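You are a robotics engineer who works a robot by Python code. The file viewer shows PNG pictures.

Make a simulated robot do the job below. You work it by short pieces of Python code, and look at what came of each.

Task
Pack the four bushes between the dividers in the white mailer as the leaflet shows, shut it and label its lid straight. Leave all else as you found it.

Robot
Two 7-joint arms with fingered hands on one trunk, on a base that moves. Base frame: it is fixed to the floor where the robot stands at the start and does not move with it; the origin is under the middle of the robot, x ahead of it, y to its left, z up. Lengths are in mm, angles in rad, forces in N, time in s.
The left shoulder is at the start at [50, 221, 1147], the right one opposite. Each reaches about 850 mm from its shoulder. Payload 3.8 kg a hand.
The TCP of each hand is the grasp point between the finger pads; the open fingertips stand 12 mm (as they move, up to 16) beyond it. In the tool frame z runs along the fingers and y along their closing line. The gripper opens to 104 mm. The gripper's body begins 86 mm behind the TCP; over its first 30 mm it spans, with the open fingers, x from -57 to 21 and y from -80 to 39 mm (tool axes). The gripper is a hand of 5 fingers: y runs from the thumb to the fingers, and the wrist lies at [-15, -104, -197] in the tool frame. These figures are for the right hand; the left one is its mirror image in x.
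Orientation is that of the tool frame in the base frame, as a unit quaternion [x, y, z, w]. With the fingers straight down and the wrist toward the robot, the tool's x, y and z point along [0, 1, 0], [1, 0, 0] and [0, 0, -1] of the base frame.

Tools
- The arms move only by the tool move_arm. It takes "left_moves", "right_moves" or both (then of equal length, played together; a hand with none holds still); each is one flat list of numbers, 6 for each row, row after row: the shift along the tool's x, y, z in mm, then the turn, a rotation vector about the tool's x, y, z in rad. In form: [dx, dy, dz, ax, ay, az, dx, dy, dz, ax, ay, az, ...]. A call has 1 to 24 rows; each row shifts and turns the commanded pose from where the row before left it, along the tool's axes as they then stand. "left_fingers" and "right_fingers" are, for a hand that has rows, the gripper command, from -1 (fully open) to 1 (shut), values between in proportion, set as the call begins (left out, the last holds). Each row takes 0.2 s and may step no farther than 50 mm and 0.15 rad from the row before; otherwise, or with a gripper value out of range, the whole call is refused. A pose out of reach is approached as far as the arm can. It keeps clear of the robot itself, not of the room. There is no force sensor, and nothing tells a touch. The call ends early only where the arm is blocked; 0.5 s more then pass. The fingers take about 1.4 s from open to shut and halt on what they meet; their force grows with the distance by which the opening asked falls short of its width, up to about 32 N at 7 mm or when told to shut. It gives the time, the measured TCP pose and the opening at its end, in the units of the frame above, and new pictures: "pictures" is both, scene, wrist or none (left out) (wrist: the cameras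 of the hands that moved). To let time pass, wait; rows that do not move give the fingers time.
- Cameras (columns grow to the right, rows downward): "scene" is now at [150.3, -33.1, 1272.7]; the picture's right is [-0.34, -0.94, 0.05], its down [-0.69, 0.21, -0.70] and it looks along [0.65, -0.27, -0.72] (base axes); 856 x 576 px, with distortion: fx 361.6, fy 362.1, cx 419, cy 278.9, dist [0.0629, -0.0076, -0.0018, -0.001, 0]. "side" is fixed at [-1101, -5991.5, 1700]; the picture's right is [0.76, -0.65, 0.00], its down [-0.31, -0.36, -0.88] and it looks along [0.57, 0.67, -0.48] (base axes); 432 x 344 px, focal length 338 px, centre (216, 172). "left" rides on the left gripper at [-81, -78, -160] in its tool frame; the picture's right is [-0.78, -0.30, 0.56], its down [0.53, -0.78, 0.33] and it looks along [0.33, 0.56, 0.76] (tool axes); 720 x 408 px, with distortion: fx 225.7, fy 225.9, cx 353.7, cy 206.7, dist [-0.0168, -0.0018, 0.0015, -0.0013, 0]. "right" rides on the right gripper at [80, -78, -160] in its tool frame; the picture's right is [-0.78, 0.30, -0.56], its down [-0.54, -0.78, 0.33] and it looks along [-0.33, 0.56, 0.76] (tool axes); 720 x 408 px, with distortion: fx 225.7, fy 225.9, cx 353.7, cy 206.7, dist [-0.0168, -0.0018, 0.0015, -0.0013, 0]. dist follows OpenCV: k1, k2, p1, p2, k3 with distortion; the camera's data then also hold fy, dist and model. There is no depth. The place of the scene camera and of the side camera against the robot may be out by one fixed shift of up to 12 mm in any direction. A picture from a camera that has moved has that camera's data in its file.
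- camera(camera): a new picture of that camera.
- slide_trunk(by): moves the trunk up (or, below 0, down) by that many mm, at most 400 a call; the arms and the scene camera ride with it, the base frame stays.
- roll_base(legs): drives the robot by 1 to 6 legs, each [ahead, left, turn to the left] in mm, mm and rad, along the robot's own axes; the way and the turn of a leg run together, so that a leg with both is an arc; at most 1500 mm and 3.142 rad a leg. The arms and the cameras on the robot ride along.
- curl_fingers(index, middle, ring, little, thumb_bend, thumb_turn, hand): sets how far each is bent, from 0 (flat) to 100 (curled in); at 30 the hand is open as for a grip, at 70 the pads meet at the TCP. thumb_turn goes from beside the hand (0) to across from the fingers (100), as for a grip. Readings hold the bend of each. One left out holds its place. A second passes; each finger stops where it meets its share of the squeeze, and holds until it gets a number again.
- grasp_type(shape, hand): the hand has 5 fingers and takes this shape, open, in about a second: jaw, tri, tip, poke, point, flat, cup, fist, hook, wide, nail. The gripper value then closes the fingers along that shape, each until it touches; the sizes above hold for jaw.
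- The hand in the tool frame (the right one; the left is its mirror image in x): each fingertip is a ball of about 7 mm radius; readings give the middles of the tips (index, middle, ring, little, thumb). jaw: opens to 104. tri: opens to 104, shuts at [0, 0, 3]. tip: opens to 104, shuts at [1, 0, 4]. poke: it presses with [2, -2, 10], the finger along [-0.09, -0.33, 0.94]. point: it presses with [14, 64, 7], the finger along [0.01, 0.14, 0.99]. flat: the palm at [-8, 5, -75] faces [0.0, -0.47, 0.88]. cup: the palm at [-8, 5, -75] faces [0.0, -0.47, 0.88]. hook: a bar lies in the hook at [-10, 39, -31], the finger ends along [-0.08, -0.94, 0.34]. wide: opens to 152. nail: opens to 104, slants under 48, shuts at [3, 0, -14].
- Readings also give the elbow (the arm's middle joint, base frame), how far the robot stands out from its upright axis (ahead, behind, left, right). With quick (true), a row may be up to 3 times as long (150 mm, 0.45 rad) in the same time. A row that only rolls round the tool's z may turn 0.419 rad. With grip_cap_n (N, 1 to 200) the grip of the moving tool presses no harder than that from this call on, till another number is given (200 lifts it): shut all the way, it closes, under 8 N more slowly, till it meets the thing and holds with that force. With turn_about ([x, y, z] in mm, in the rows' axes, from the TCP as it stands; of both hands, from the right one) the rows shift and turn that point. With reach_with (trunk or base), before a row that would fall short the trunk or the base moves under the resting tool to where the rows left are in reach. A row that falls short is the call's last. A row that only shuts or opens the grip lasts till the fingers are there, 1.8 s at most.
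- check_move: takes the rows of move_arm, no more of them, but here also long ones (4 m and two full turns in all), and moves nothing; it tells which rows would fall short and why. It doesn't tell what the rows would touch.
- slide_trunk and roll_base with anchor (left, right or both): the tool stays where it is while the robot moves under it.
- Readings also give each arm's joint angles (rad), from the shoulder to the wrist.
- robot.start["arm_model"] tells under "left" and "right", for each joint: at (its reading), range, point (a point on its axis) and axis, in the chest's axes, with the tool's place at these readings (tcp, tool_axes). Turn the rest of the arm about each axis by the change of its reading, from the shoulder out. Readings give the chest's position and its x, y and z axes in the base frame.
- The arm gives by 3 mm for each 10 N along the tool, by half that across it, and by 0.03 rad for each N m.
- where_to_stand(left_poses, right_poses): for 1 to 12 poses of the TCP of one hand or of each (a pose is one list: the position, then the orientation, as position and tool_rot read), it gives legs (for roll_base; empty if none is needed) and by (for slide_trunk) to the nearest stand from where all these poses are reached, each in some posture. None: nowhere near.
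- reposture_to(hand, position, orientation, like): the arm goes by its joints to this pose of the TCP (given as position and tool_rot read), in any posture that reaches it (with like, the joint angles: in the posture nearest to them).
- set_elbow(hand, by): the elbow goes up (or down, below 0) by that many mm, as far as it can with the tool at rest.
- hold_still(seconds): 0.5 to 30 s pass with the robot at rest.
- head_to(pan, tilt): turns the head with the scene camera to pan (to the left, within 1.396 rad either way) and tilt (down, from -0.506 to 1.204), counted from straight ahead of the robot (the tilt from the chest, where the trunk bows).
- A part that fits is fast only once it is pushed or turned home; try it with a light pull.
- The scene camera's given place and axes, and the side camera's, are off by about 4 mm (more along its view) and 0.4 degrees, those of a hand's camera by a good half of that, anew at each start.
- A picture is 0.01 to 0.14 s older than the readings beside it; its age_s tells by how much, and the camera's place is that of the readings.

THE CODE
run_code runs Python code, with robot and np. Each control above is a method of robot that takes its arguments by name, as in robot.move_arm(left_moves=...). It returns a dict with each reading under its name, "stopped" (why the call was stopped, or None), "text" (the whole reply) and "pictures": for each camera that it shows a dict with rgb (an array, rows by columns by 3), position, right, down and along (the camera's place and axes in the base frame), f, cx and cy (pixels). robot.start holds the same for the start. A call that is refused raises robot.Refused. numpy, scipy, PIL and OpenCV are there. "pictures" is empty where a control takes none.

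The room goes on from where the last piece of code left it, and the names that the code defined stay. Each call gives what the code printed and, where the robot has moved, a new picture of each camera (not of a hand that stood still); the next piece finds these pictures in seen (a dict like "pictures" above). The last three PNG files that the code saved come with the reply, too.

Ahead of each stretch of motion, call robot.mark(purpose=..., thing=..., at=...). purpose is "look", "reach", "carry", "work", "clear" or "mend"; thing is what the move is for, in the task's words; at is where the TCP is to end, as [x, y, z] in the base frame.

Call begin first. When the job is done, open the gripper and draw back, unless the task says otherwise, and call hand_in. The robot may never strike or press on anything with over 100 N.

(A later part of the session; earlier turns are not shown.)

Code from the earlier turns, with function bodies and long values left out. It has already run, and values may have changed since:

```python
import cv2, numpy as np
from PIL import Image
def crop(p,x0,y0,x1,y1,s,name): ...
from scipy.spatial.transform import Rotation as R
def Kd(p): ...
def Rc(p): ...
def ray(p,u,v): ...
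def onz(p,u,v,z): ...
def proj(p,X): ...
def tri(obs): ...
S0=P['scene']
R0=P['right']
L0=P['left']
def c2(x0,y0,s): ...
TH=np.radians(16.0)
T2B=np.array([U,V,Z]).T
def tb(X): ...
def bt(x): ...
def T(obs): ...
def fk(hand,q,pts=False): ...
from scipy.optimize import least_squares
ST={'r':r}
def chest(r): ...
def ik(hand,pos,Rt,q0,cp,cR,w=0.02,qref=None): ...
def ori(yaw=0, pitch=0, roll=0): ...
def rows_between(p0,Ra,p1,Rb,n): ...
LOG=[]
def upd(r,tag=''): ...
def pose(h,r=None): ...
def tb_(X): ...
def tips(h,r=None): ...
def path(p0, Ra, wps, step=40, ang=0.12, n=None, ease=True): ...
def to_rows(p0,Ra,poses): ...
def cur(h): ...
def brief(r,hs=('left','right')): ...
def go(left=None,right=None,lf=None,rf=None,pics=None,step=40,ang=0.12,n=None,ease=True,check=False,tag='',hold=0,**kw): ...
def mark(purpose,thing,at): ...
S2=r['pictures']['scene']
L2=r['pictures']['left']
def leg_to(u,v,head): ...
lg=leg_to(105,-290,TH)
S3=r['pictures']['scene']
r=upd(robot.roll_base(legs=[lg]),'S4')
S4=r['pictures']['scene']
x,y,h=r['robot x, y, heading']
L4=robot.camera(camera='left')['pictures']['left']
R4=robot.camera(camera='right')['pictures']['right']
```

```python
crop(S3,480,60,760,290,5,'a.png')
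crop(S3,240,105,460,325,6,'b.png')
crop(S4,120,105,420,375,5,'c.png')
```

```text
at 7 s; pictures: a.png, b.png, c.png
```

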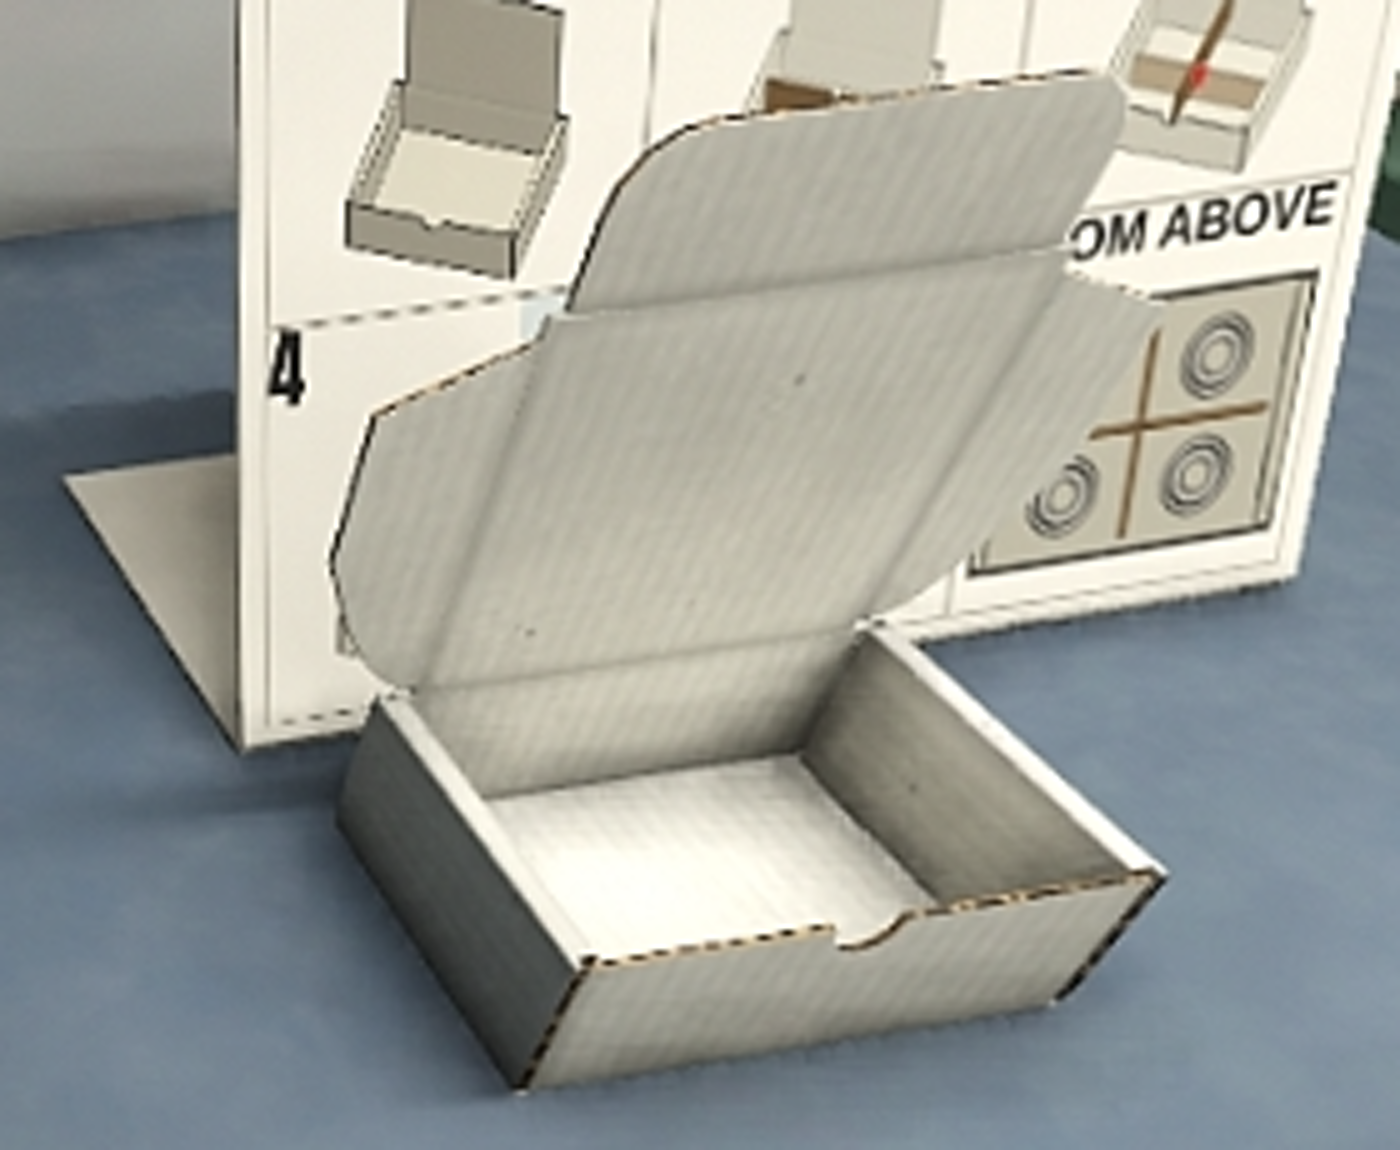

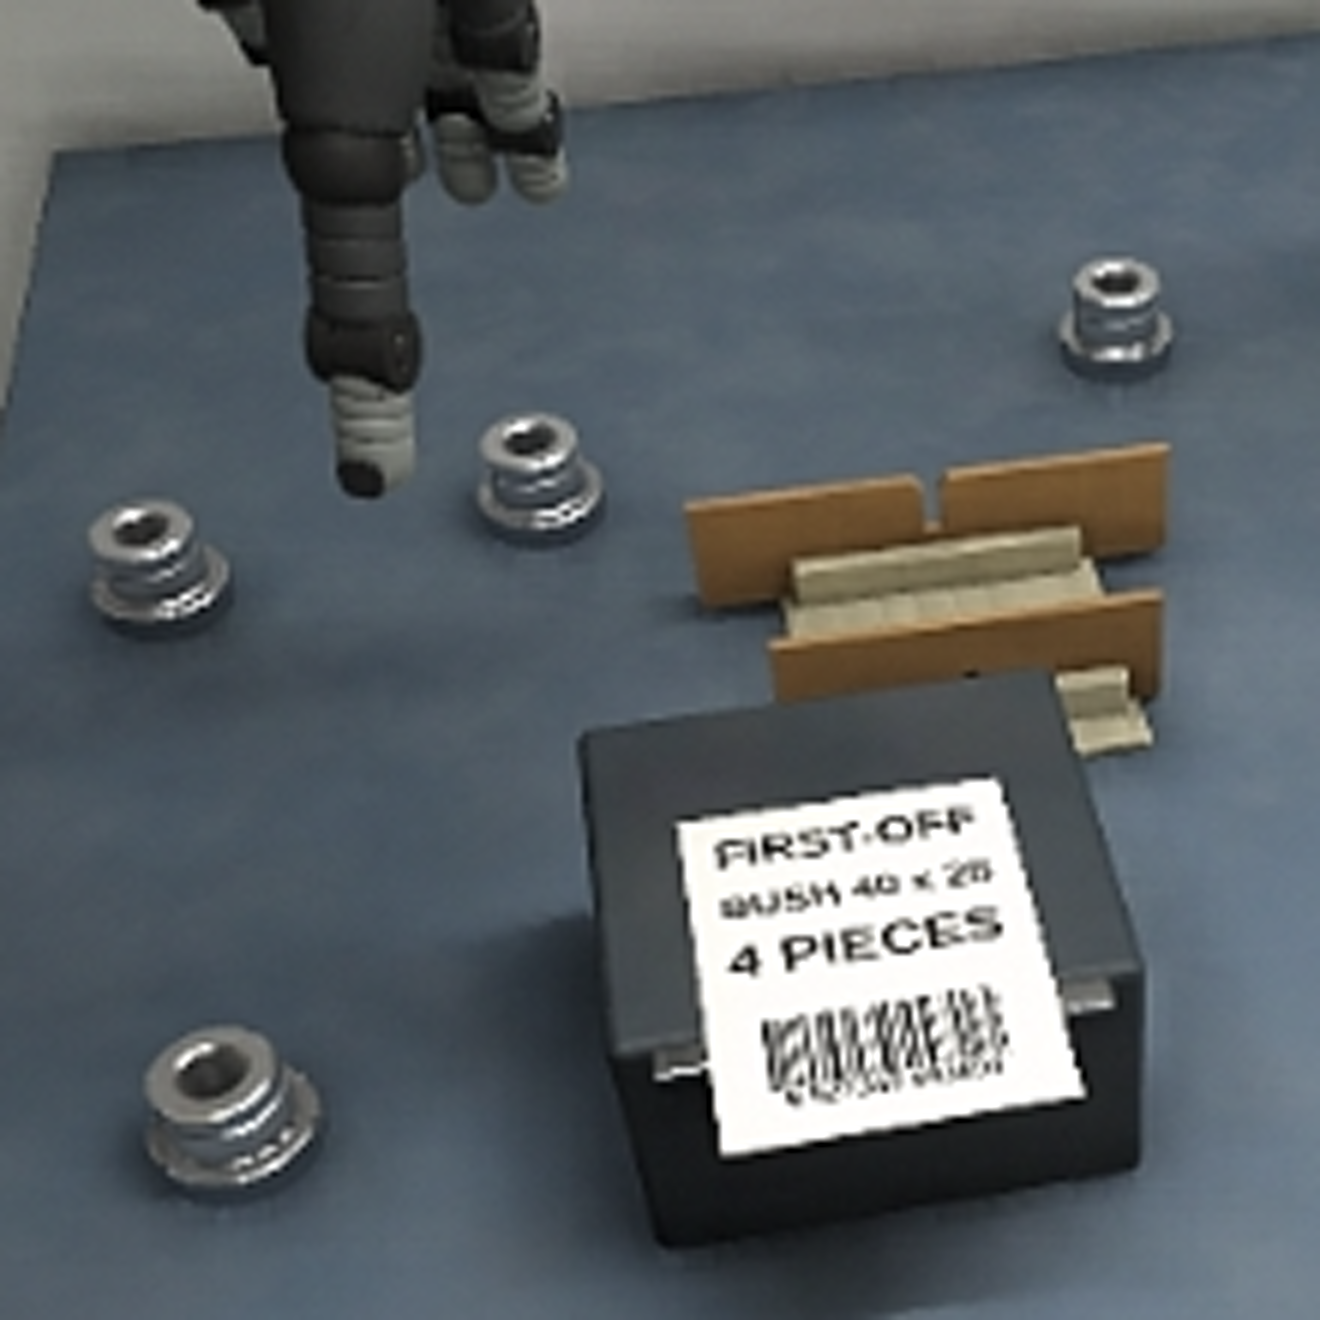

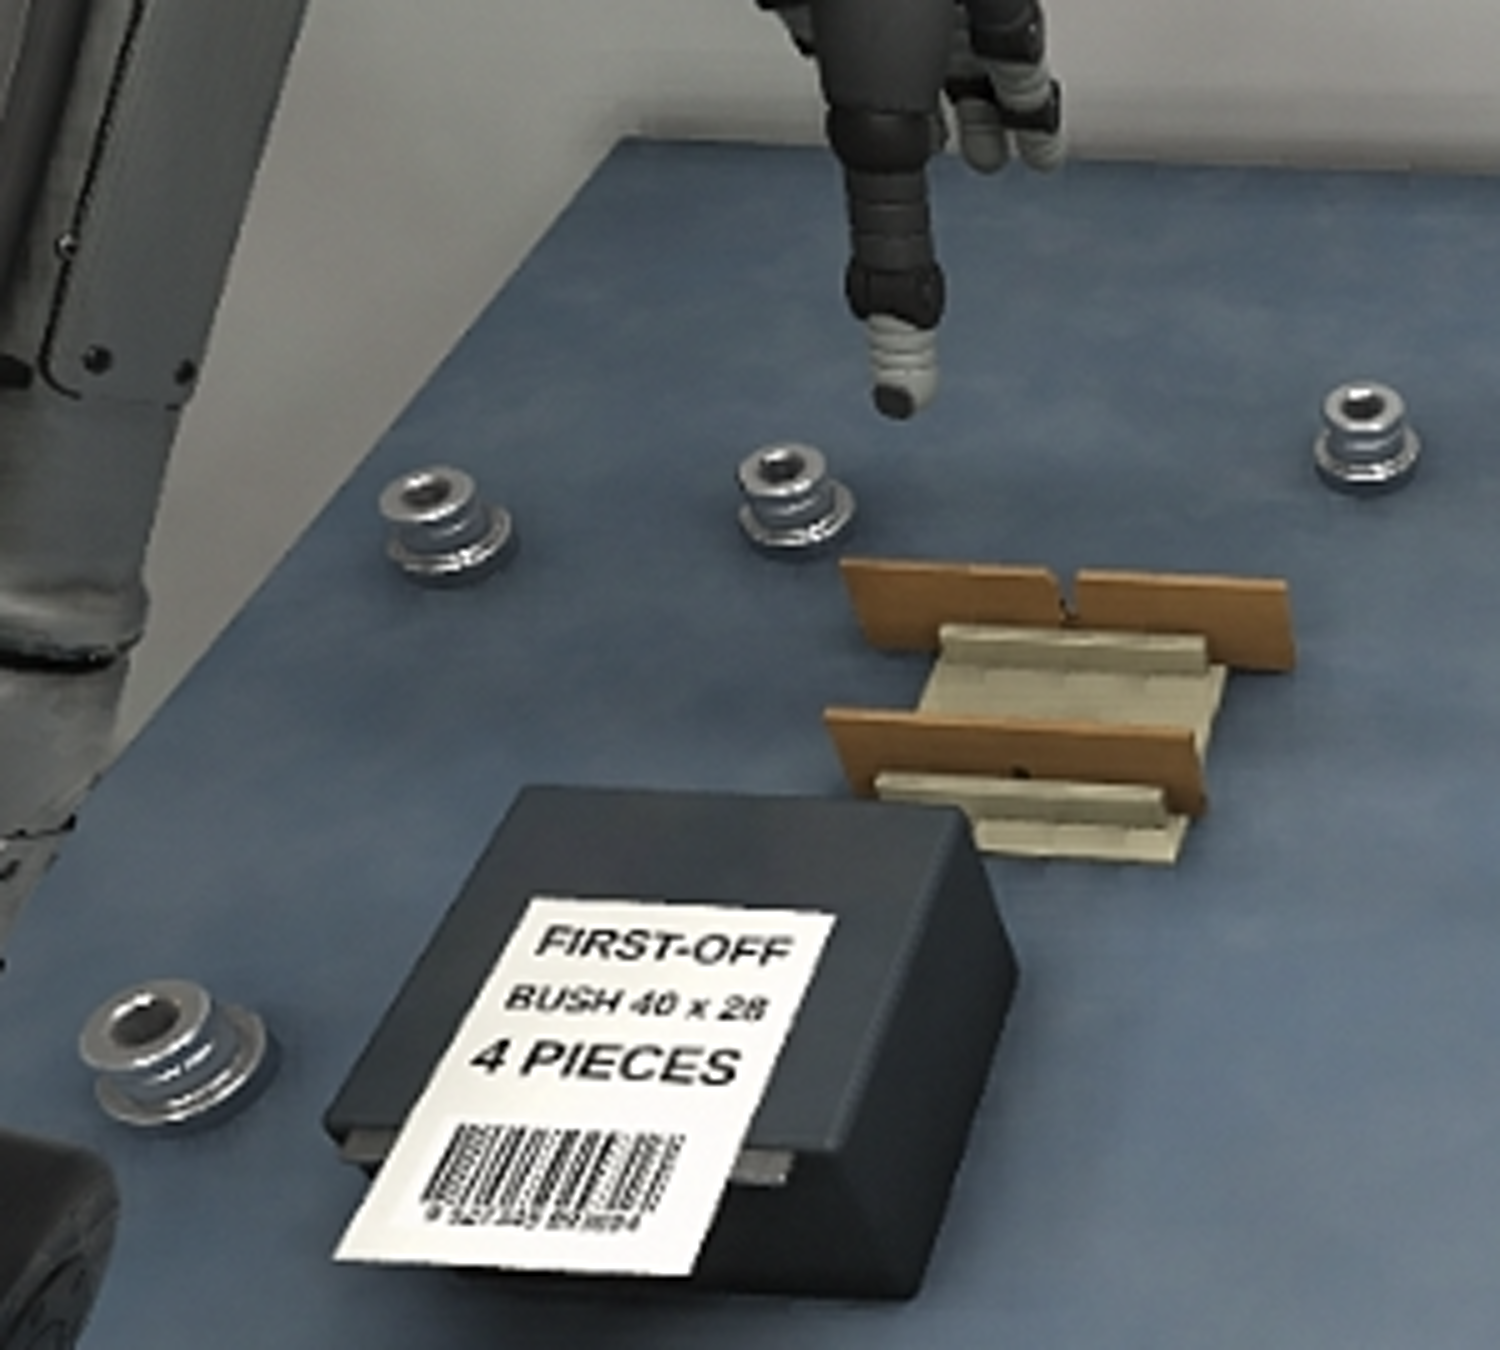

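```python
PIC={'S0':S0,'S2':S2,'S3':S3,'S4':S4,'L0':L0,'L2':L2,'L4':L4,'R0':R0,'R4':R4}
HEAD={'S0':0,'S2':0,'S3':0,'S4':TH}
EPO={k:(0 if k[1] in '023' else 1) for k in PIC}
OBS={}
def add(pic,cv,**pts):
    for n,(u,v) in pts.items(): OBS.setdefault(n,{})[pic]=cv(u,v) if cv else (u,v)
add('S0',c2(290,0,4),dot1=(582,596),dot2=(471,792),FLb=(552,1116),FRt=(881,878),lidTR=(711,491),flapL=(307,657),leafTR=(827,80),leafBR=(913,678),leafTL=(67,176),cross=(803,596),inBR=(672,841),leafBL=(305,908))
add('S0',c2(0,200,4),labFR=(1068,538),labFL=(778,672),labBR=(952,331),b1=(103,307),b3=(275,753))
add('R0',c2(170,0,4),dot1=(520,272),dot2=(320,346),FRt=(556,753),flapR=(777,412),leafTR=(1210,210),leafBR=(882,668),cross=(847,537),inBR=(541,576),inBL=(203,420),lidTR=(719,316))
add('L0',c2(340,0,4),dot2=(551,47),FLb=(864,484),leafBL=(357,352),foot=(97,259))
add('L0',c2(240,80,4),labFL=(319,1083),labBR=(342,598),b4=(285,124),b3=(101,1022),dTR=(346,216),rackFR=(461,400))
add('S2',c2(420,160,5),b1=(161,149),b2=(472,137),b3=(111,570),b4=(1051,96),dTL=(594,217),dTR=(1069,256),sTL=(637,349),sTR=(1028,385),labBL=(535,480),labBR=(836,516),labFL=(510,767),labFR=(855,821),dBL=(580,304),dBR=(1027,347))
add('L2',c2(330,70,6),b4=(498,171),dTL=(350,769),dTR=(779,316),sTL=(593,900),sTR=(984,508),dBR=(812,402),dBL=(410,823),rackFR=(1051,661),rackFL=(725,977))
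add('L2',c2(380,180,4),labBL=(381,496),labBR=(639,266),labFR=(1232,705),b3=(124,798))
add('L2',None,foot=(477.5,43.5),leafBL=(604.5,67))
add('R4',c2(0,0,4),dot1=(287,323),dot2=(168,409),inBL=(127,487),cross=(1229,802),leafBR=(1296,989),flapR=(829,636))
add('R4',None,leafTR=(454.5,108))
add('S4',c2(460,150,5),dot1=(657,387),dot2=(336,604),FLb=(155,1171),FRt=(1030,1133),FRb=(907,1234),lidTL=(285,268),lidTR=(1048,290),flapL=(75,339),flapR=(1203,379),inBR=(741,794),FLt=(179,1070),BLt=(149,645),BRt=(848,679),notchL=(535,1089),notchR=(641,1101),tuckL=(313,266),tuckR=(1023,288))
add('L4',c2(330,130,6),b4=(533,191),dTL=(166,881),dTR=(728,571),sTR=(840,938),dBR=(767,624),rackFR=(897,1064),rackFL=(471,1235))
add('L4',None,foot=(514.5,112),leafBL=(650.5,219))
add('S3',c2(480,60,5),dot1=(800,379),dot2=(530,632),FLb=(520,1093),FRt=(1168,875),FRb=(1054,1003),lidTL=(549,317),lidTR=(1078,246),flapL=(373,415),flapR=(1163,301),inBR=(802,752),FLt=(579,968),BLt=(376,700),BRt=(886,624),notchL=(834,928),notchR=(908,915),cross=(1140,428),foot=(63,479),leafBL=(243,752),tuckL=(568,312))
add('S3',c2(240,105,6),b1=(141,528),b2=(529,440),b3=(212,1073),b4=(1117,281),dTL=(685,504),dTR=(1170,445),sTL=(769,644),sTR=(1164,593),labBL=(677,824),labBR=(996,776),labFL=(721,1157),labFR=(1086,1097),dBL=(704,607),dBR=(1164,553),tblBL=(55,153))
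add('S4',c2(120,105,5),b1=(427,492),b2=(781,467),b3=(146,1021),b4=(1363,404),dTL=(839,561),dTR=(1285,580),sTL=(824,711),sTR=(1193,733),labBL=(532,897),labBR=(836,914),labFL=(332,1258),labFR=(691,1276),dBL=(873,648),dBR=(1297,670),tblBL=(624,139))
add('S2',None,tblBL=(452.5,131),foot=(718.5,197.5),leafBL=(757,273))
# fingertip centres (known points)
KN=[]
def known(pic,X,uv): KN.append((pic,np.array(X),uv))
rS3=[x for t_,x in LOG if t_=='S3'][0];rS4=[x for t_,x in LOG if t_=='S4'][0]
tl=tips('left',rS3);known('S3',bt(tl[0]),c2(240,105,6)(540,174));known('S3',bt(tl[1]),c2(240,105,6)(468,174));known('S3',bt(tl[4]),c2(240,105,6)(372,458))
tl=tips('left',rS4);known('S4',bt(tl[0]),c2(120,105,5)(1041,147));known('S4',bt(tl[1]),c2(120,105,5)(982,148));known('S4',bt(tl[4]),c2(120,105,5)(903,385))
known('L4',bt(tl[0]),c2(330,130,6)(97,384));known('L4',bt(tl[1]),c2(330,130,6)(24,442))
for pic,X,uv in KN: print(pic,proj(PIC[pic],X).round(1),np.round(uv,1))
def corr(p,kind,cal,head=TH,extra=np.zeros(6)):
    c=cal[kind];Rm=Rc(p)
    pos=np.array(p['position'],float)+Rm.T@(c[:3]+extra[:3])
    if kind=='S': pos=pos+R.from_euler('z',head).apply(cal['shift'])
    Rn=R.from_rotvec(c[3:]+extra[3:]).as_matrix()@Rm
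    q=dict(p);q['position']=pos;q['right'],q['down'],q['along']=Rn;return q
def BA():
    names=[n for n in OBS if len(OBS[n])>=2];pk=list(PIC)
    X0=np.array([tri([(PIC[k],*uv) for k,uv in OBS[n].items()])[0] for n in names])
    def unpack(x):
        cal={'S':x[0:6],'L':x[6:12],'R':x[12:18],'shift':x[18:21]};odo=x[21:24]
        ex=x[24:24+6*len(pk)].reshape(-1,6);X=x[24+6*len(pk):].reshape(-1,3)
        cams={}
        for i,k in enumerate(pk):
            q=corr(PIC[k],k[0],cal,HEAD.get(k,TH),ex[i])
            if EPO.get(k,1)==0:
                Ro=R.from_euler('z',odo[2]).as_matrix();q['position']=Ro@q['position']+np.r_[odo[:2],0]
                q['right'],q['down'],q['along']=Rc(q)@Ro.T
            cams[k]=q
        return cal,odo,ex,X,cams
    by={k:[(i,OBS[n][k]) for i,n in enumerate(names) if k in OBS[n]] for k in pk}
    def f(x):
        cal,odo,ex,X,cams=unpack(x);res=[]
        for k in pk:
            if by[k]: res.append(((proj(cams[k],X[[i for i,_ in by[k]]])-np.array([uv for _,uv in by[k]]))/0.4).ravel())
        for k,Xk,uv in KN:
            if EPO.get(k,1)==0: Xk=R.from_euler('z',odo[2]).apply(Xk)+np.r_[odo[:2],0]
            res.append((proj(cams[k],Xk)[0]-uv)/0.8)
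        res+=[cal['S']/np.r_[3,3,5,.007,.007,.007],cal['L']/np.r_[2,2,3,.004,.004,.004],cal['R']/np.r_[2,2,3,.004,.004,.004],cal['shift']/7,odo/np.r_[1.5,1.5,.002],(ex/np.r_[.5,.5,.5,.0015,.0015,.0015]).ravel()]
        return np.concatenate(res)
    s=least_squares(f,np.r_[np.zeros(24+6*len(pk)),X0.ravel()],loss='soft_l1',f_scale=1.5,x_scale='jac',max_nfev=40)
    cal,odo,ex,X,cams=unpack(s.x)
    PT={n:tb_(X[i]) for i,n in enumerate(names)}
    for n in names: print(n,PT[n].round(1),{k:round(float(np.linalg.norm(proj(cams[k],bt(PT[n]))[0]-uv)),1) for k,uv in OBS[n].items()})
    print({k:v.round(4) for k,v in cal.items()},odo.round(4))
    return cal,cams,PT
CAL,CAM,PT=BA()
```

```text
S3 [[324.8 122.3]] [329.6 133.6]
S3 [[312.2 121.6]] [317.6 133.6]
S3 [[296.3 168.7]] [301.6 180.9]
S4 [[324.9 123. ]] [327.8 134. ]
S4 [[312.4 122.4]] [316.  134.2]
S4 [[296.5 169.5]] [300.2 181.6]
L4 [[345.2 194.8]] [345.8 193.6]
L4 [[331.5 204.1]] [333.6 203.2]
dot1 [ 591.  -444.2 1001.5] {'S0': 0.1, 'R0': 0.2, 'R4': 0.1, 'S4': 0.1, 'S3': 0.1}
dot2 [ 591.8 -390.2  924.8] {'S0': 0.0, 'R0': 0.1, 'L0': 0.3, 'R4': 0.2, 'S4': 0.2, 'S3': 0.0}
FLb [ 465.3 -345.8  851.9] {'S0': 0.2, 'L0': 0.2, 'S4': 0.1, 'S3': 0.2}
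FRt [ 463.4 -522.8  905.4] {'S0': 0.2, 'R0': 0.1, 'S4': 0.2, 'S3': 0.1}
lidTR [ 591.1 -512.1 1030.1] {'S0': 0.4, 'R0': 0.1, 'S4': 0.2, 'S3': 0.4}
flapL [ 593.5 -313.4 1008. ] {'S0': 0.4, 'S4': 0.2, 'S3': 0.3}
leafTR [ 789.6 -747.8 1116.2] {'S0': 0.1, 'R0': 0.4, 'R4': 0.2}
leafBR [ 640.1 -748.8  854.8] {'S0': 0.4, 'R0': 0.7, 'R4': 0.1}
cross [ 670.  -671.4  911.3] {'S0': 0.3, 'R0': 0.4, 'R4': 0.1, 'S3': 0.2}
inBR [ 587.9 -514.2  857.5] {'S0': 0.8, 'R0': 0.5, 'S4': 0.5, 'S3': 0.3}
leafBL [ 638.7 -328.6  854.7] {'S0': 0.8, 'L0': 0.8, 'L2': 0.8, 'L4': 0.7, 'S3': 0.9, 'S2': 0.4}
labFR [441.1 -86.2 925.1] {'S0': 0.3, 'S2': 0.2, 'L2': 0.3, 'S3': 0.4, 'S4': 0.2}
labFL [440.6 -10.2 925.8] {'S0': 0.4, 'L0': 0.1, 'S2': 0.0, 'S3': 0.4, 'S4': 0.3}
labBR [541.  -85.6 926.9] {'S0': 0.6, 'L0': 0.4, 'S2': 0.1, 'L2': 0.4, 'S3': 0.3, 'S4': 0.2}
b1 [757.9 139.9 880. ] {'S0': 0.1, 'S2': 0.1, 'S3': 0.1, 'S4': 0.0}
b3 [530.6 109.3 878.7] {'S0': 0.7, 'L0': 0.2, 'S2': 0.5, 'L2': 0.1, 'S3': 0.1, 'S4': 0.3}
flapR [ 592.5 -554.9 1007.1] {'R0': 0.6, 'R4': 0.5, 'S4': 0.3, 'S3': 0.6}
inBL [ 588.8 -354.8  859.6] {'R0': 0.5, 'R4': 0.3}
foot [ 830.  -326.5  853.9] {'L0': 0.0, 'L2': 0.2, 'L4': 0.2, 'S3': 0.1, 'S2': 0.1}
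b4 [ 835.8 -180.   879. ] {'L0': 1.0, 'S2': 0.2, 'L2': 0.2, 'L4': 0.1, 'S3': 0.0, 'S4': 0.5}
dTR [ 717.2 -169.4  892.4] {'L0': 0.5, 'S2': 0.5, 'L2': 0.2, 'L4': 0.3, 'S3': 0.6, 'S4': 0.5}
rackFR [ 627.1 -144.7  854.8] {'L0': 0.2, 'L2': 0.1, 'L4': 0.1}
b2 [781.9  23.7 880. ] {'S2': 0.0, 'S3': 0.1, 'S4': 0.1}
dTL [717.1 -21.9 893.3] {'S2': 0.2, 'L2': 0.3, 'L4': 0.2, 'S3': 0.1, 'S4': 0.4}
sTL [646.9 -38.7 892.8] {'S2': 0.1, 'L2': 0.1, 'S3': 0.2, 'S4': 0.0}
sTR [ 647.1 -151.6  891.9] {'S2': 0.4, 'L2': 0.4, 'L4': 0.4, 'S3': 0.4, 'S4': 0.5}
labBL [541.1  -9.5 927.3] {'S2': 0.2, 'L2': 0.1, 'S3': 0.1, 'S4': 0.1}
dBL [716.1 -22.3 856.1] {'S2': 0.5, 'L2': 0.5, 'S3': 0.2, 'S4': 0.2}
dBR [ 715.8 -169.3  854.8] {'S2': 0.3, 'L2': 1.1, 'L4': 0.3, 'S3': 0.5, 'S4': 0.2}
rackFL [627.5 -46.4 854.7] {'L2': 0.1, 'L4': 0.1}
FRb [ 464.1 -521.   852. ] {'S4': 0.1, 'S3': 0.1}
lidTL [ 591.7 -356.4 1030.7] {'S4': 0.1, 'S3': 0.1}
FLt [ 463.7 -343.7  906.7] {'S4': 0.3, 'S3': 0.4}
BLt [ 592.2 -344.1  905.5] {'S4': 0.4, 'S3': 0.5}
BRt [ 593.3 -525.6  903.4] {'S4': 0.2, 'S3': 0.3}
notchL [ 465.3 -421.8  905.1] {'S4': 0.3, 'S3': 0.4}
notchR [ 464.3 -443.8  905.6] {'S4': 0.1, 'S3': 0.1}
tuckL [ 592.7 -362.5 1030.8] {'S4': 0.1, 'S3': 0.1}
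tblBL [1063.8  200.7  850.5] {'S3': 0.3, 'S4': 0.2, 'S2': 0.1}
{'S': array([ 6.9970e-01, -7.5990e-01, -3.1803e+00, -7.9000e-03, -8.0000e-04,
       -3.9000e-03]), 'L': array([-6.158e-01,  8.480e-01,  5.833e-01, -1.000e-03, -9.000e-04,
        8.000e-04]), 'R': array([-7.1070e-01, -1.1991e+00,  1.0809e+00, -1.5000e-03,  1.0000e-03,
       -2.3000e-03]), 'shift': array([5.4165, 6.526 , 6.2327])} [-0.7994  0.6276 -0.0013]
at 7 s; pictures: none, as the robot has not moved
```

```python
def C(p,kind):
    h=ST['r']['robot x, y, heading'][2]
    return corr(p,kind,CAL,h)
def grab(r=None):
    out={}
    for k,kind in (('scene','S'),('left','L'),('right','R')):
        p=(r['pictures'].get(k) if r else None) or robot.camera(camera=k)['pictures'][k]
        out[kind]=C(p,kind)
    return out
def pj(p,X): return proj(p,np.atleast_2d(np.array(X,float))@T2B.T)
def oz(p,u,v,z): return tb(onz(p,u,v,z))
def view(p,center,half,s,name,pts=None,lines=None,hh=None):
    c=pj(p,center)[0] if len(center)==3 else center
    hh=hh or half;H,W=p['rgb'].shape[:2]
    x0=int(np.clip(round(c[0])-half,0,max(0,W-2*half)));y0=int(np.clip(round(c[1])-hh,0,max(0,H-2*hh)))
    im=cv2.resize(p['rgb'][y0:y0+2*hh,x0:x0+2*half],None,fx=s,fy=s,interpolation=cv2.INTER_CUBIC).copy()
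    def m(X): return (pj(p,X)-[x0,y0]+.5)*s-.5
    for L in (lines or []):
        L=np.array(L,float);D=np.concatenate([np.linspace(L[i],L[i+1],8) for i in range(len(L)-1)])
        cv2.polylines(im,[(m(D)*16).round().astype(np.int32)],False,(255,0,0),1,cv2.LINE_AA,4)
    if pts is not None:
        for q in m(pts): cv2.circle(im,tuple((q*16).round().astype(int)),48,(255,255,0),1,cv2.LINE_AA,4)
    Image.fromarray(im).save(name);print(name,'c2(%d,%d,%d)'%(x0,y0,s));return c2(x0,y0,s)
HM=[]  # finger readings
def hm(h='left'):
    r=ST['r'];HM.append((h,r[h+'_bend'],r[h+'_fingertips']));print(r[h+'_shape'],r[h+'_bend'],r[h+'_fingertips'],r[h+'_finger_gap'])
mark('reach','long divider',[716.5,-78,884])
r=upd(robot.grasp_type(shape='tri',hand='left'));hm()
r=go(left=[([716.5,-78,935],ori(0))],lf=0.35,pics='both',step=25,tag='pre_long');hm()
G=grab(r)
view(G['S'],[700,-78,950],110,5,'a.png',pts=tips('left'))
view(G['L'],[716,-78,920],150,4,'b.png',pts=np.r_[tips('left'),[PT[k] for k in ('dTL','dTR','sTL','sTR')]])
```

```text
tri [31.0, 30.0, 93.0, 93.0, 30.0, 97.0] [[-9.2, 57.7, 3.4], [9.2, 59.5, 3.6], [25.2, -7.0, -52.5], [37.4, -8.9, -57.0], [-0.4, -59.6, 2.2]] 102.2
left t 9.4 [718.1 -79.1 935.8] gap 34.5 bend [60.0, 59.0, 95.0, 97.0, 57.0, 100.0] elbow [352.  44. 961.] q [ 0.86  0.44 -0.36  1.68  0.44 -1.59  0.38]  err [ 1.6 -1.1  0.8] 0.002
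tri [60.0, 59.0, 95.0, 97.0, 57.0, 100.0] [[-9.3, 20.8, 3.2], [9.5, 21.8, 2.8], [25.1, -7.2, -54.9], [36.5, -7.6, -62.0], [-0.6, -21.2, 1.8]] 34.5
a.png c2(200,85,5)
b.png c2(218,103,4)
at 9 s; pictures: scene, left, side, a.png, b.png
```

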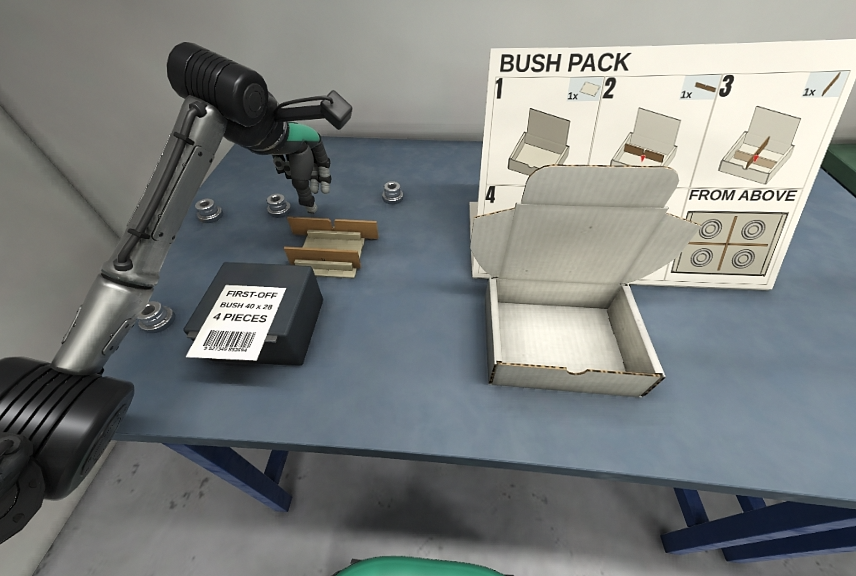

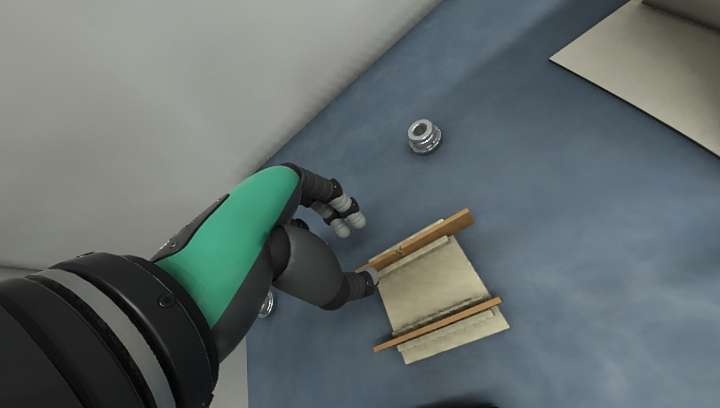

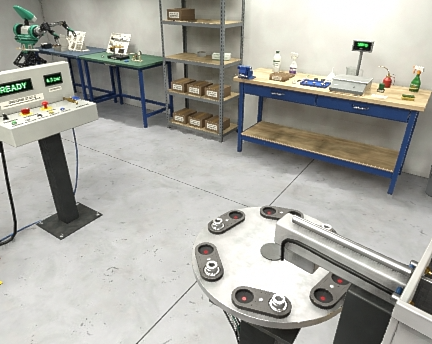

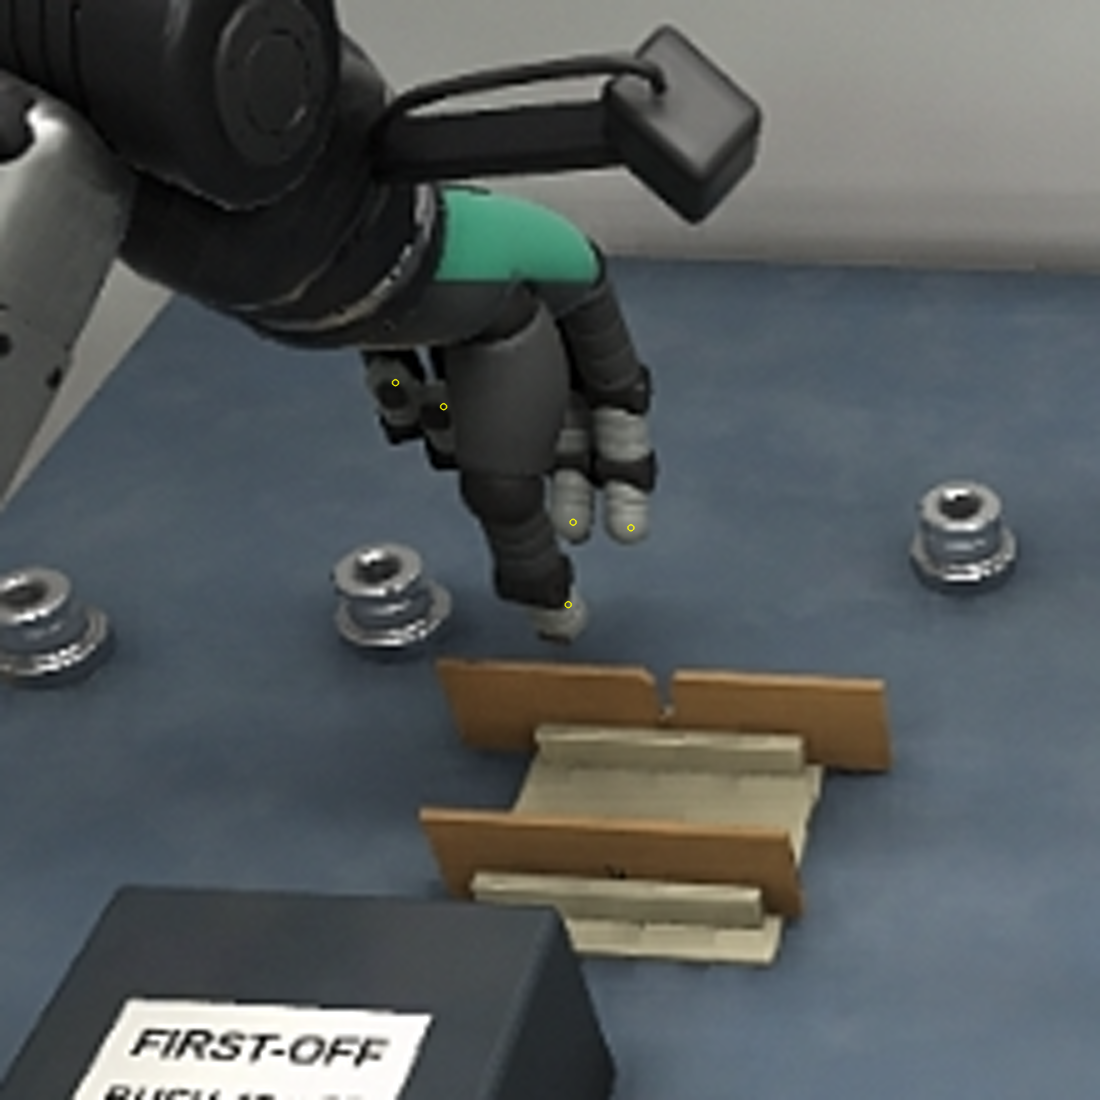

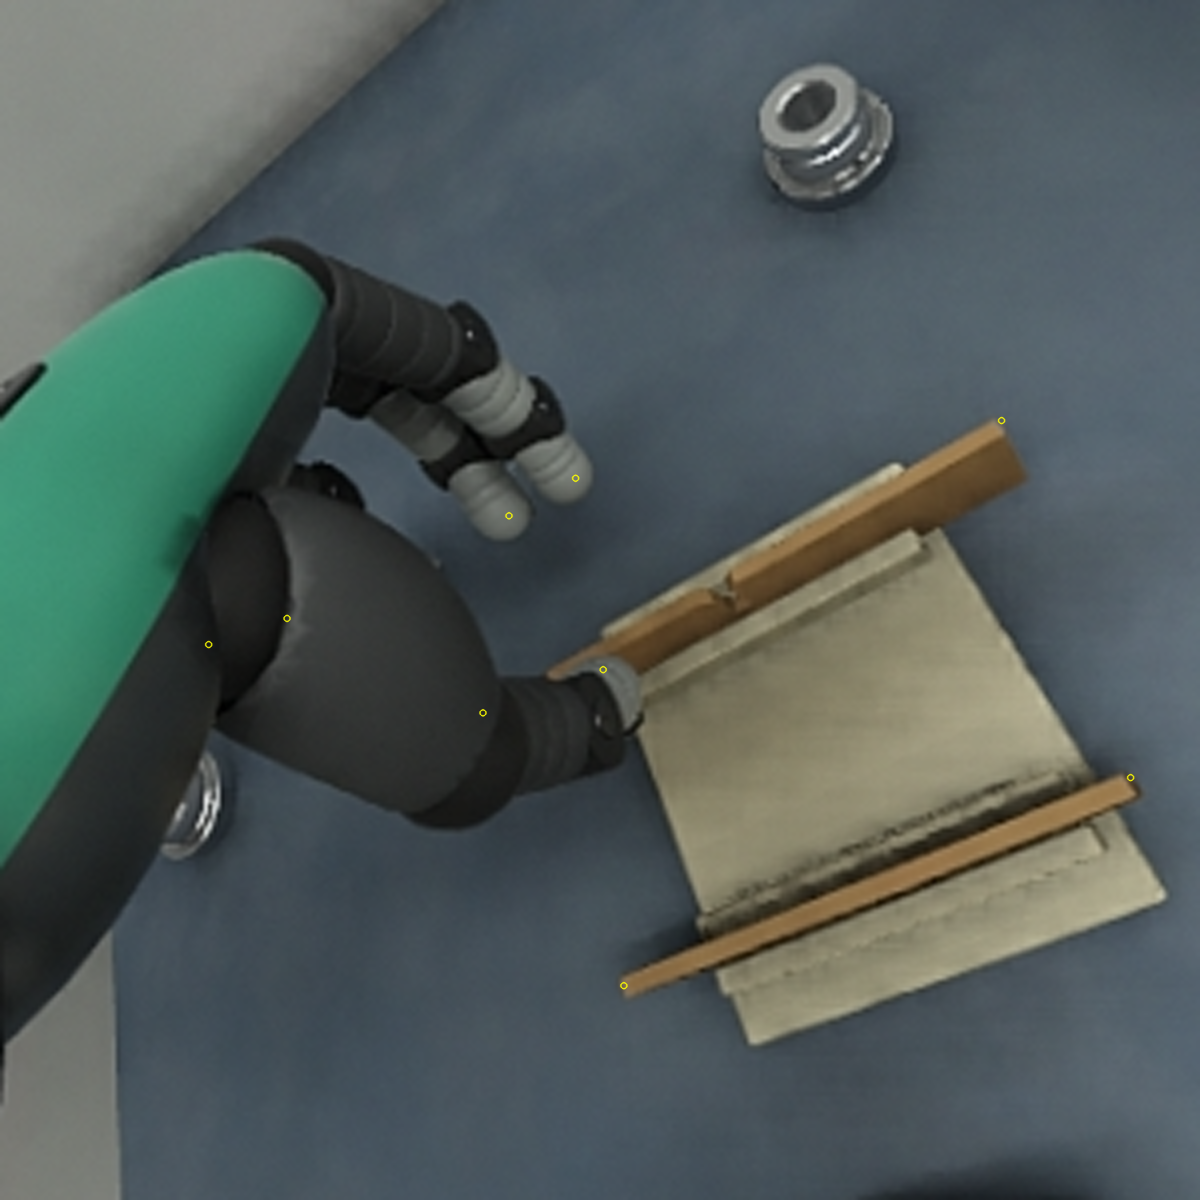

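```python
r=go(left=[([715,-76,884],ori(0))],step=18,tag='at_long')
r=go(left=[([715,-76,884],ori(0))],lf=1,grip_cap_n=12,pics='wrist',tag='grip_long');hm()
G1=grab(r);rg=r
view(G1['L'],[716,-96,880],110,5,'a.png',pts=np.r_[tips('left'),[PT[k] for k in ('dTL','dTR','dBR','sTR')]])
view(G1['S'],[716,-96,880],70,8,'b.png',pts=np.r_[tips('left'),[PT[k] for k in ('dTL','dTR','dBR','sTR')]])
```

```text
left t 10.7 [715.9 -76.3 884.2] gap 32.5 bend [57.0, 57.0, 95.0, 96.0, 58.0, 100.0] elbow [334.  48. 945.] q [ 0.76  0.45 -0.37  1.67  0.41 -1.48  0.38]  err [ 0.9 -0.3  0.2] 0.002
left t 12.5 [716.2 -76.4 883.9] gap 0.0 bend [69.0, 69.0, 96.0, 97.0, 70.0, 100.0] elbow [334.  48. 945.] q [ 0.76  0.45 -0.37  1.67  0.41 -1.48  0.38]  err [ 1.2 -0.4 -0.1] 0.002
tri [69.0, 69.0, 96.0, 97.0, 70.0, 100.0] [[-9.2, 6.5, 4.0], [9.2, 6.7, 4.6], [25.2, -7.5, -57.0], [36.0, -8.4, -63.3], [0.0, -8.1, 3.4]] 0.0
a.png c2(269,128,5)
b.png c2(264,155,8)
at 12 s; pictures: scene, left, side, a.png, b.png
```

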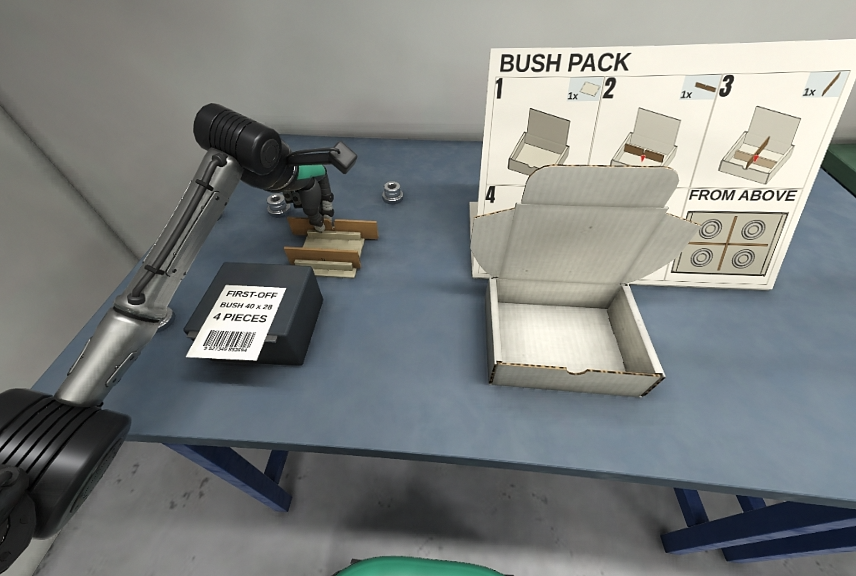

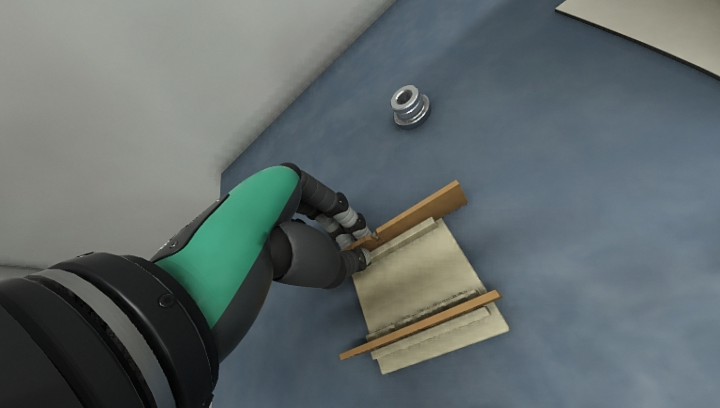

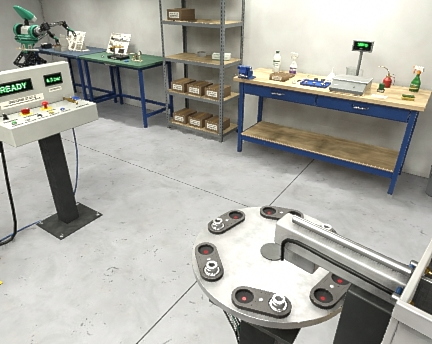

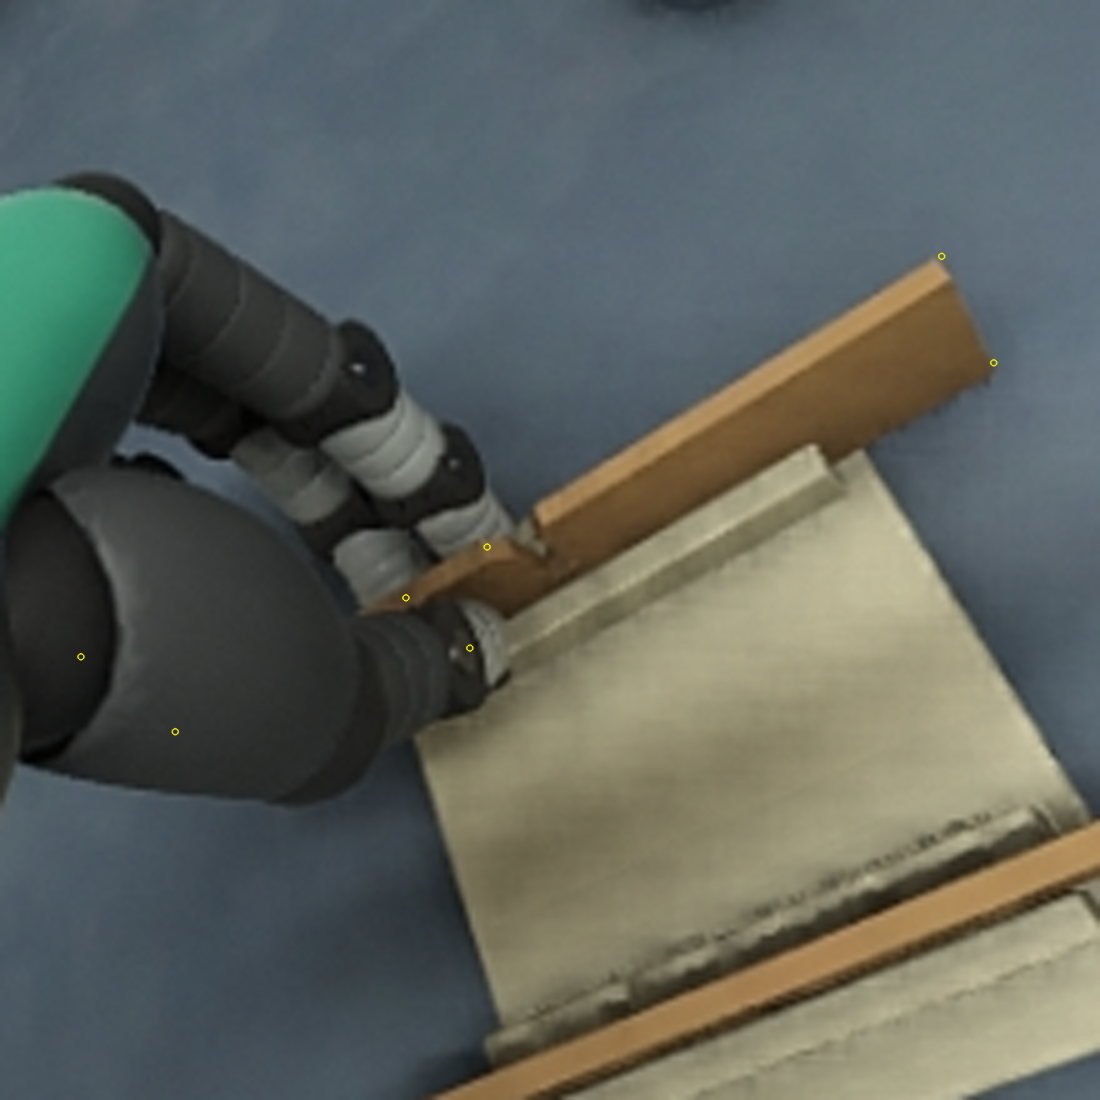

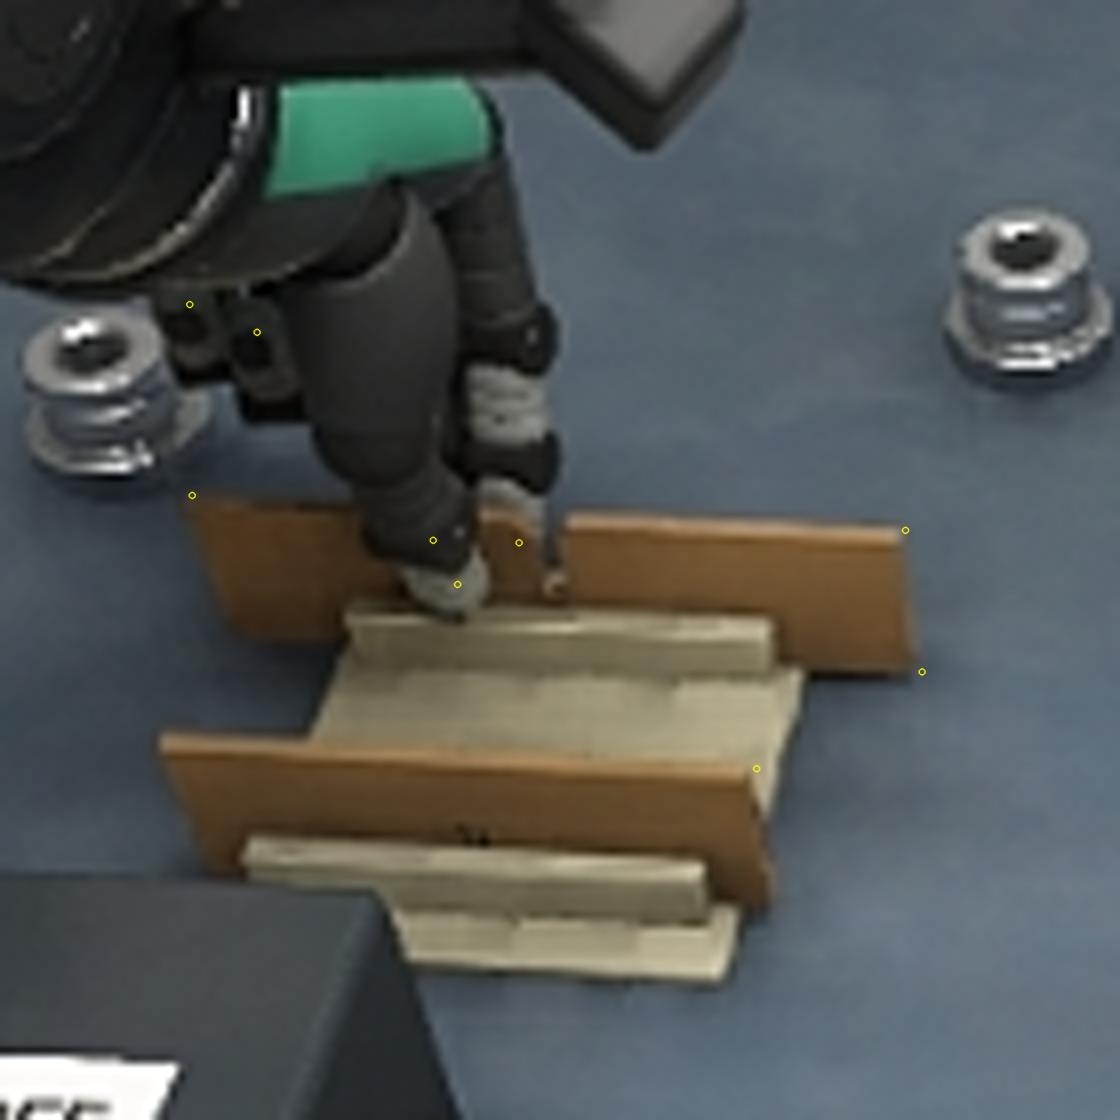

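```python
w=[([715,-76,915],ori(0)),([690,-90,962],None),([560,-190,975],None),([525,-310,965],None),([526,-414,945],None)]
go(left=w,check=True)
cp,cR=chest(ST['r']);q=np.array(ST['r']['left_joint angles'])
for p,_ in w:
    q,e,el=ik('left',bt(p),T2B@ori(0),q,cp,cR);print(q.round(2),round(e,1),tb(el))
```

```text
14 rows; every row is in reach
left fingertips at the last pose, as now bent (base frame): [[631.0, -260.0, 942.0], [626.0, -243.0, 942.0], [608.0, -232.0, 1003.0], [604.0, -221.0, 1009.0], [615.0, -256.0, 943.0]]
[ 0.81  0.45 -0.36  1.7   0.43 -1.55  0.38] 0.0 [343.5  47.7 953.2]
[ 0.85  0.45 -0.35  1.81  0.45 -1.7   0.42] 0.0 [352.1  47.2 961.7]
[ 0.83  0.46 -0.6   2.27  0.44 -1.99  0.83] 0.0 [345.4  45.3 953.6]
[ 1.19  0.33 -1.1   2.16  0.56 -1.99  1.31] 0.0 [4.1030e+02 4.0000e-01 1.0169e+03]
[ 1.24  0.02 -1.23  1.85  0.47 -1.95  1.38] 0.0 [ 421.5  -92.4 1021.8]
at 12 s; pictures: scene, side
```

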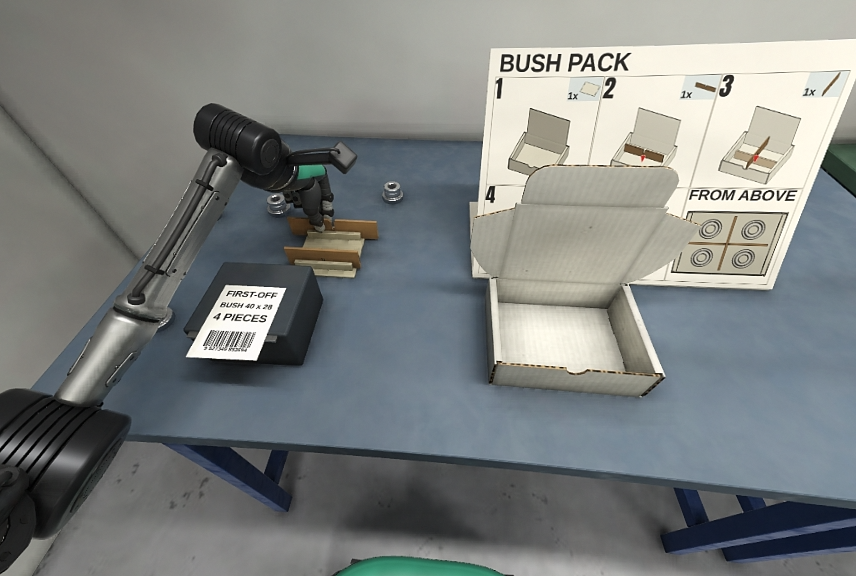

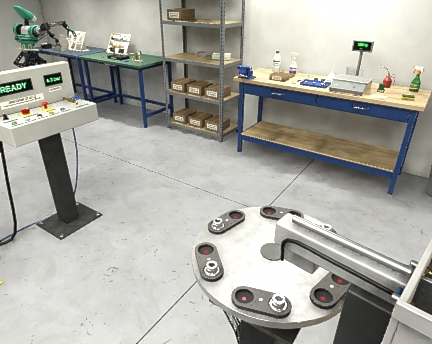

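```python
mark('carry','long divider',[526,-414,884])
r=go(left=[([715,-76,900],ori(0)),([712,-78,935],None)],step=15,tag='lift_long')
r=upd(robot.set_elbow(hand='left',by=110));brief(r,['left'])
w=[([670,-110,968],None),([560,-200,972],None),([526,-310,962],None),([526,-414,945],None)]
go(left=w,check=True)
```

```text
left t 14.0 [714.1 -78.3 935. ] gap 0.0 bend [69.0, 70.0, 100.0, 100.0, 70.0, 100.0] elbow [348.  47. 960.] q [ 0.85  0.44 -0.35  1.7   0.44 -1.6   0.38]  err [ 2.1 -0.3  0. ] 0.002
left t 15.4 [714.1 -77.8 934.6] gap 0.0 bend [69.0, 70.0, 100.0, 100.0, 70.0, 100.0] elbow [ 355.  131. 1064.] q [ 1.25  0.85 -1.01  1.7   0.86 -1.32  0.74]  err [ 2.1  0.2 -0.4] 0.004
12 rows; every row is in reach
left fingertips at the last pose, as now bent (base frame): [[631.0, -260.0, 942.0], [626.0, -244.0, 942.0], [611.0, -230.0, 1012.0], [607.0, -219.0, 1017.0], [615.0, -255.0, 943.0]]
at 15 s; pictures: scene, left, side
```

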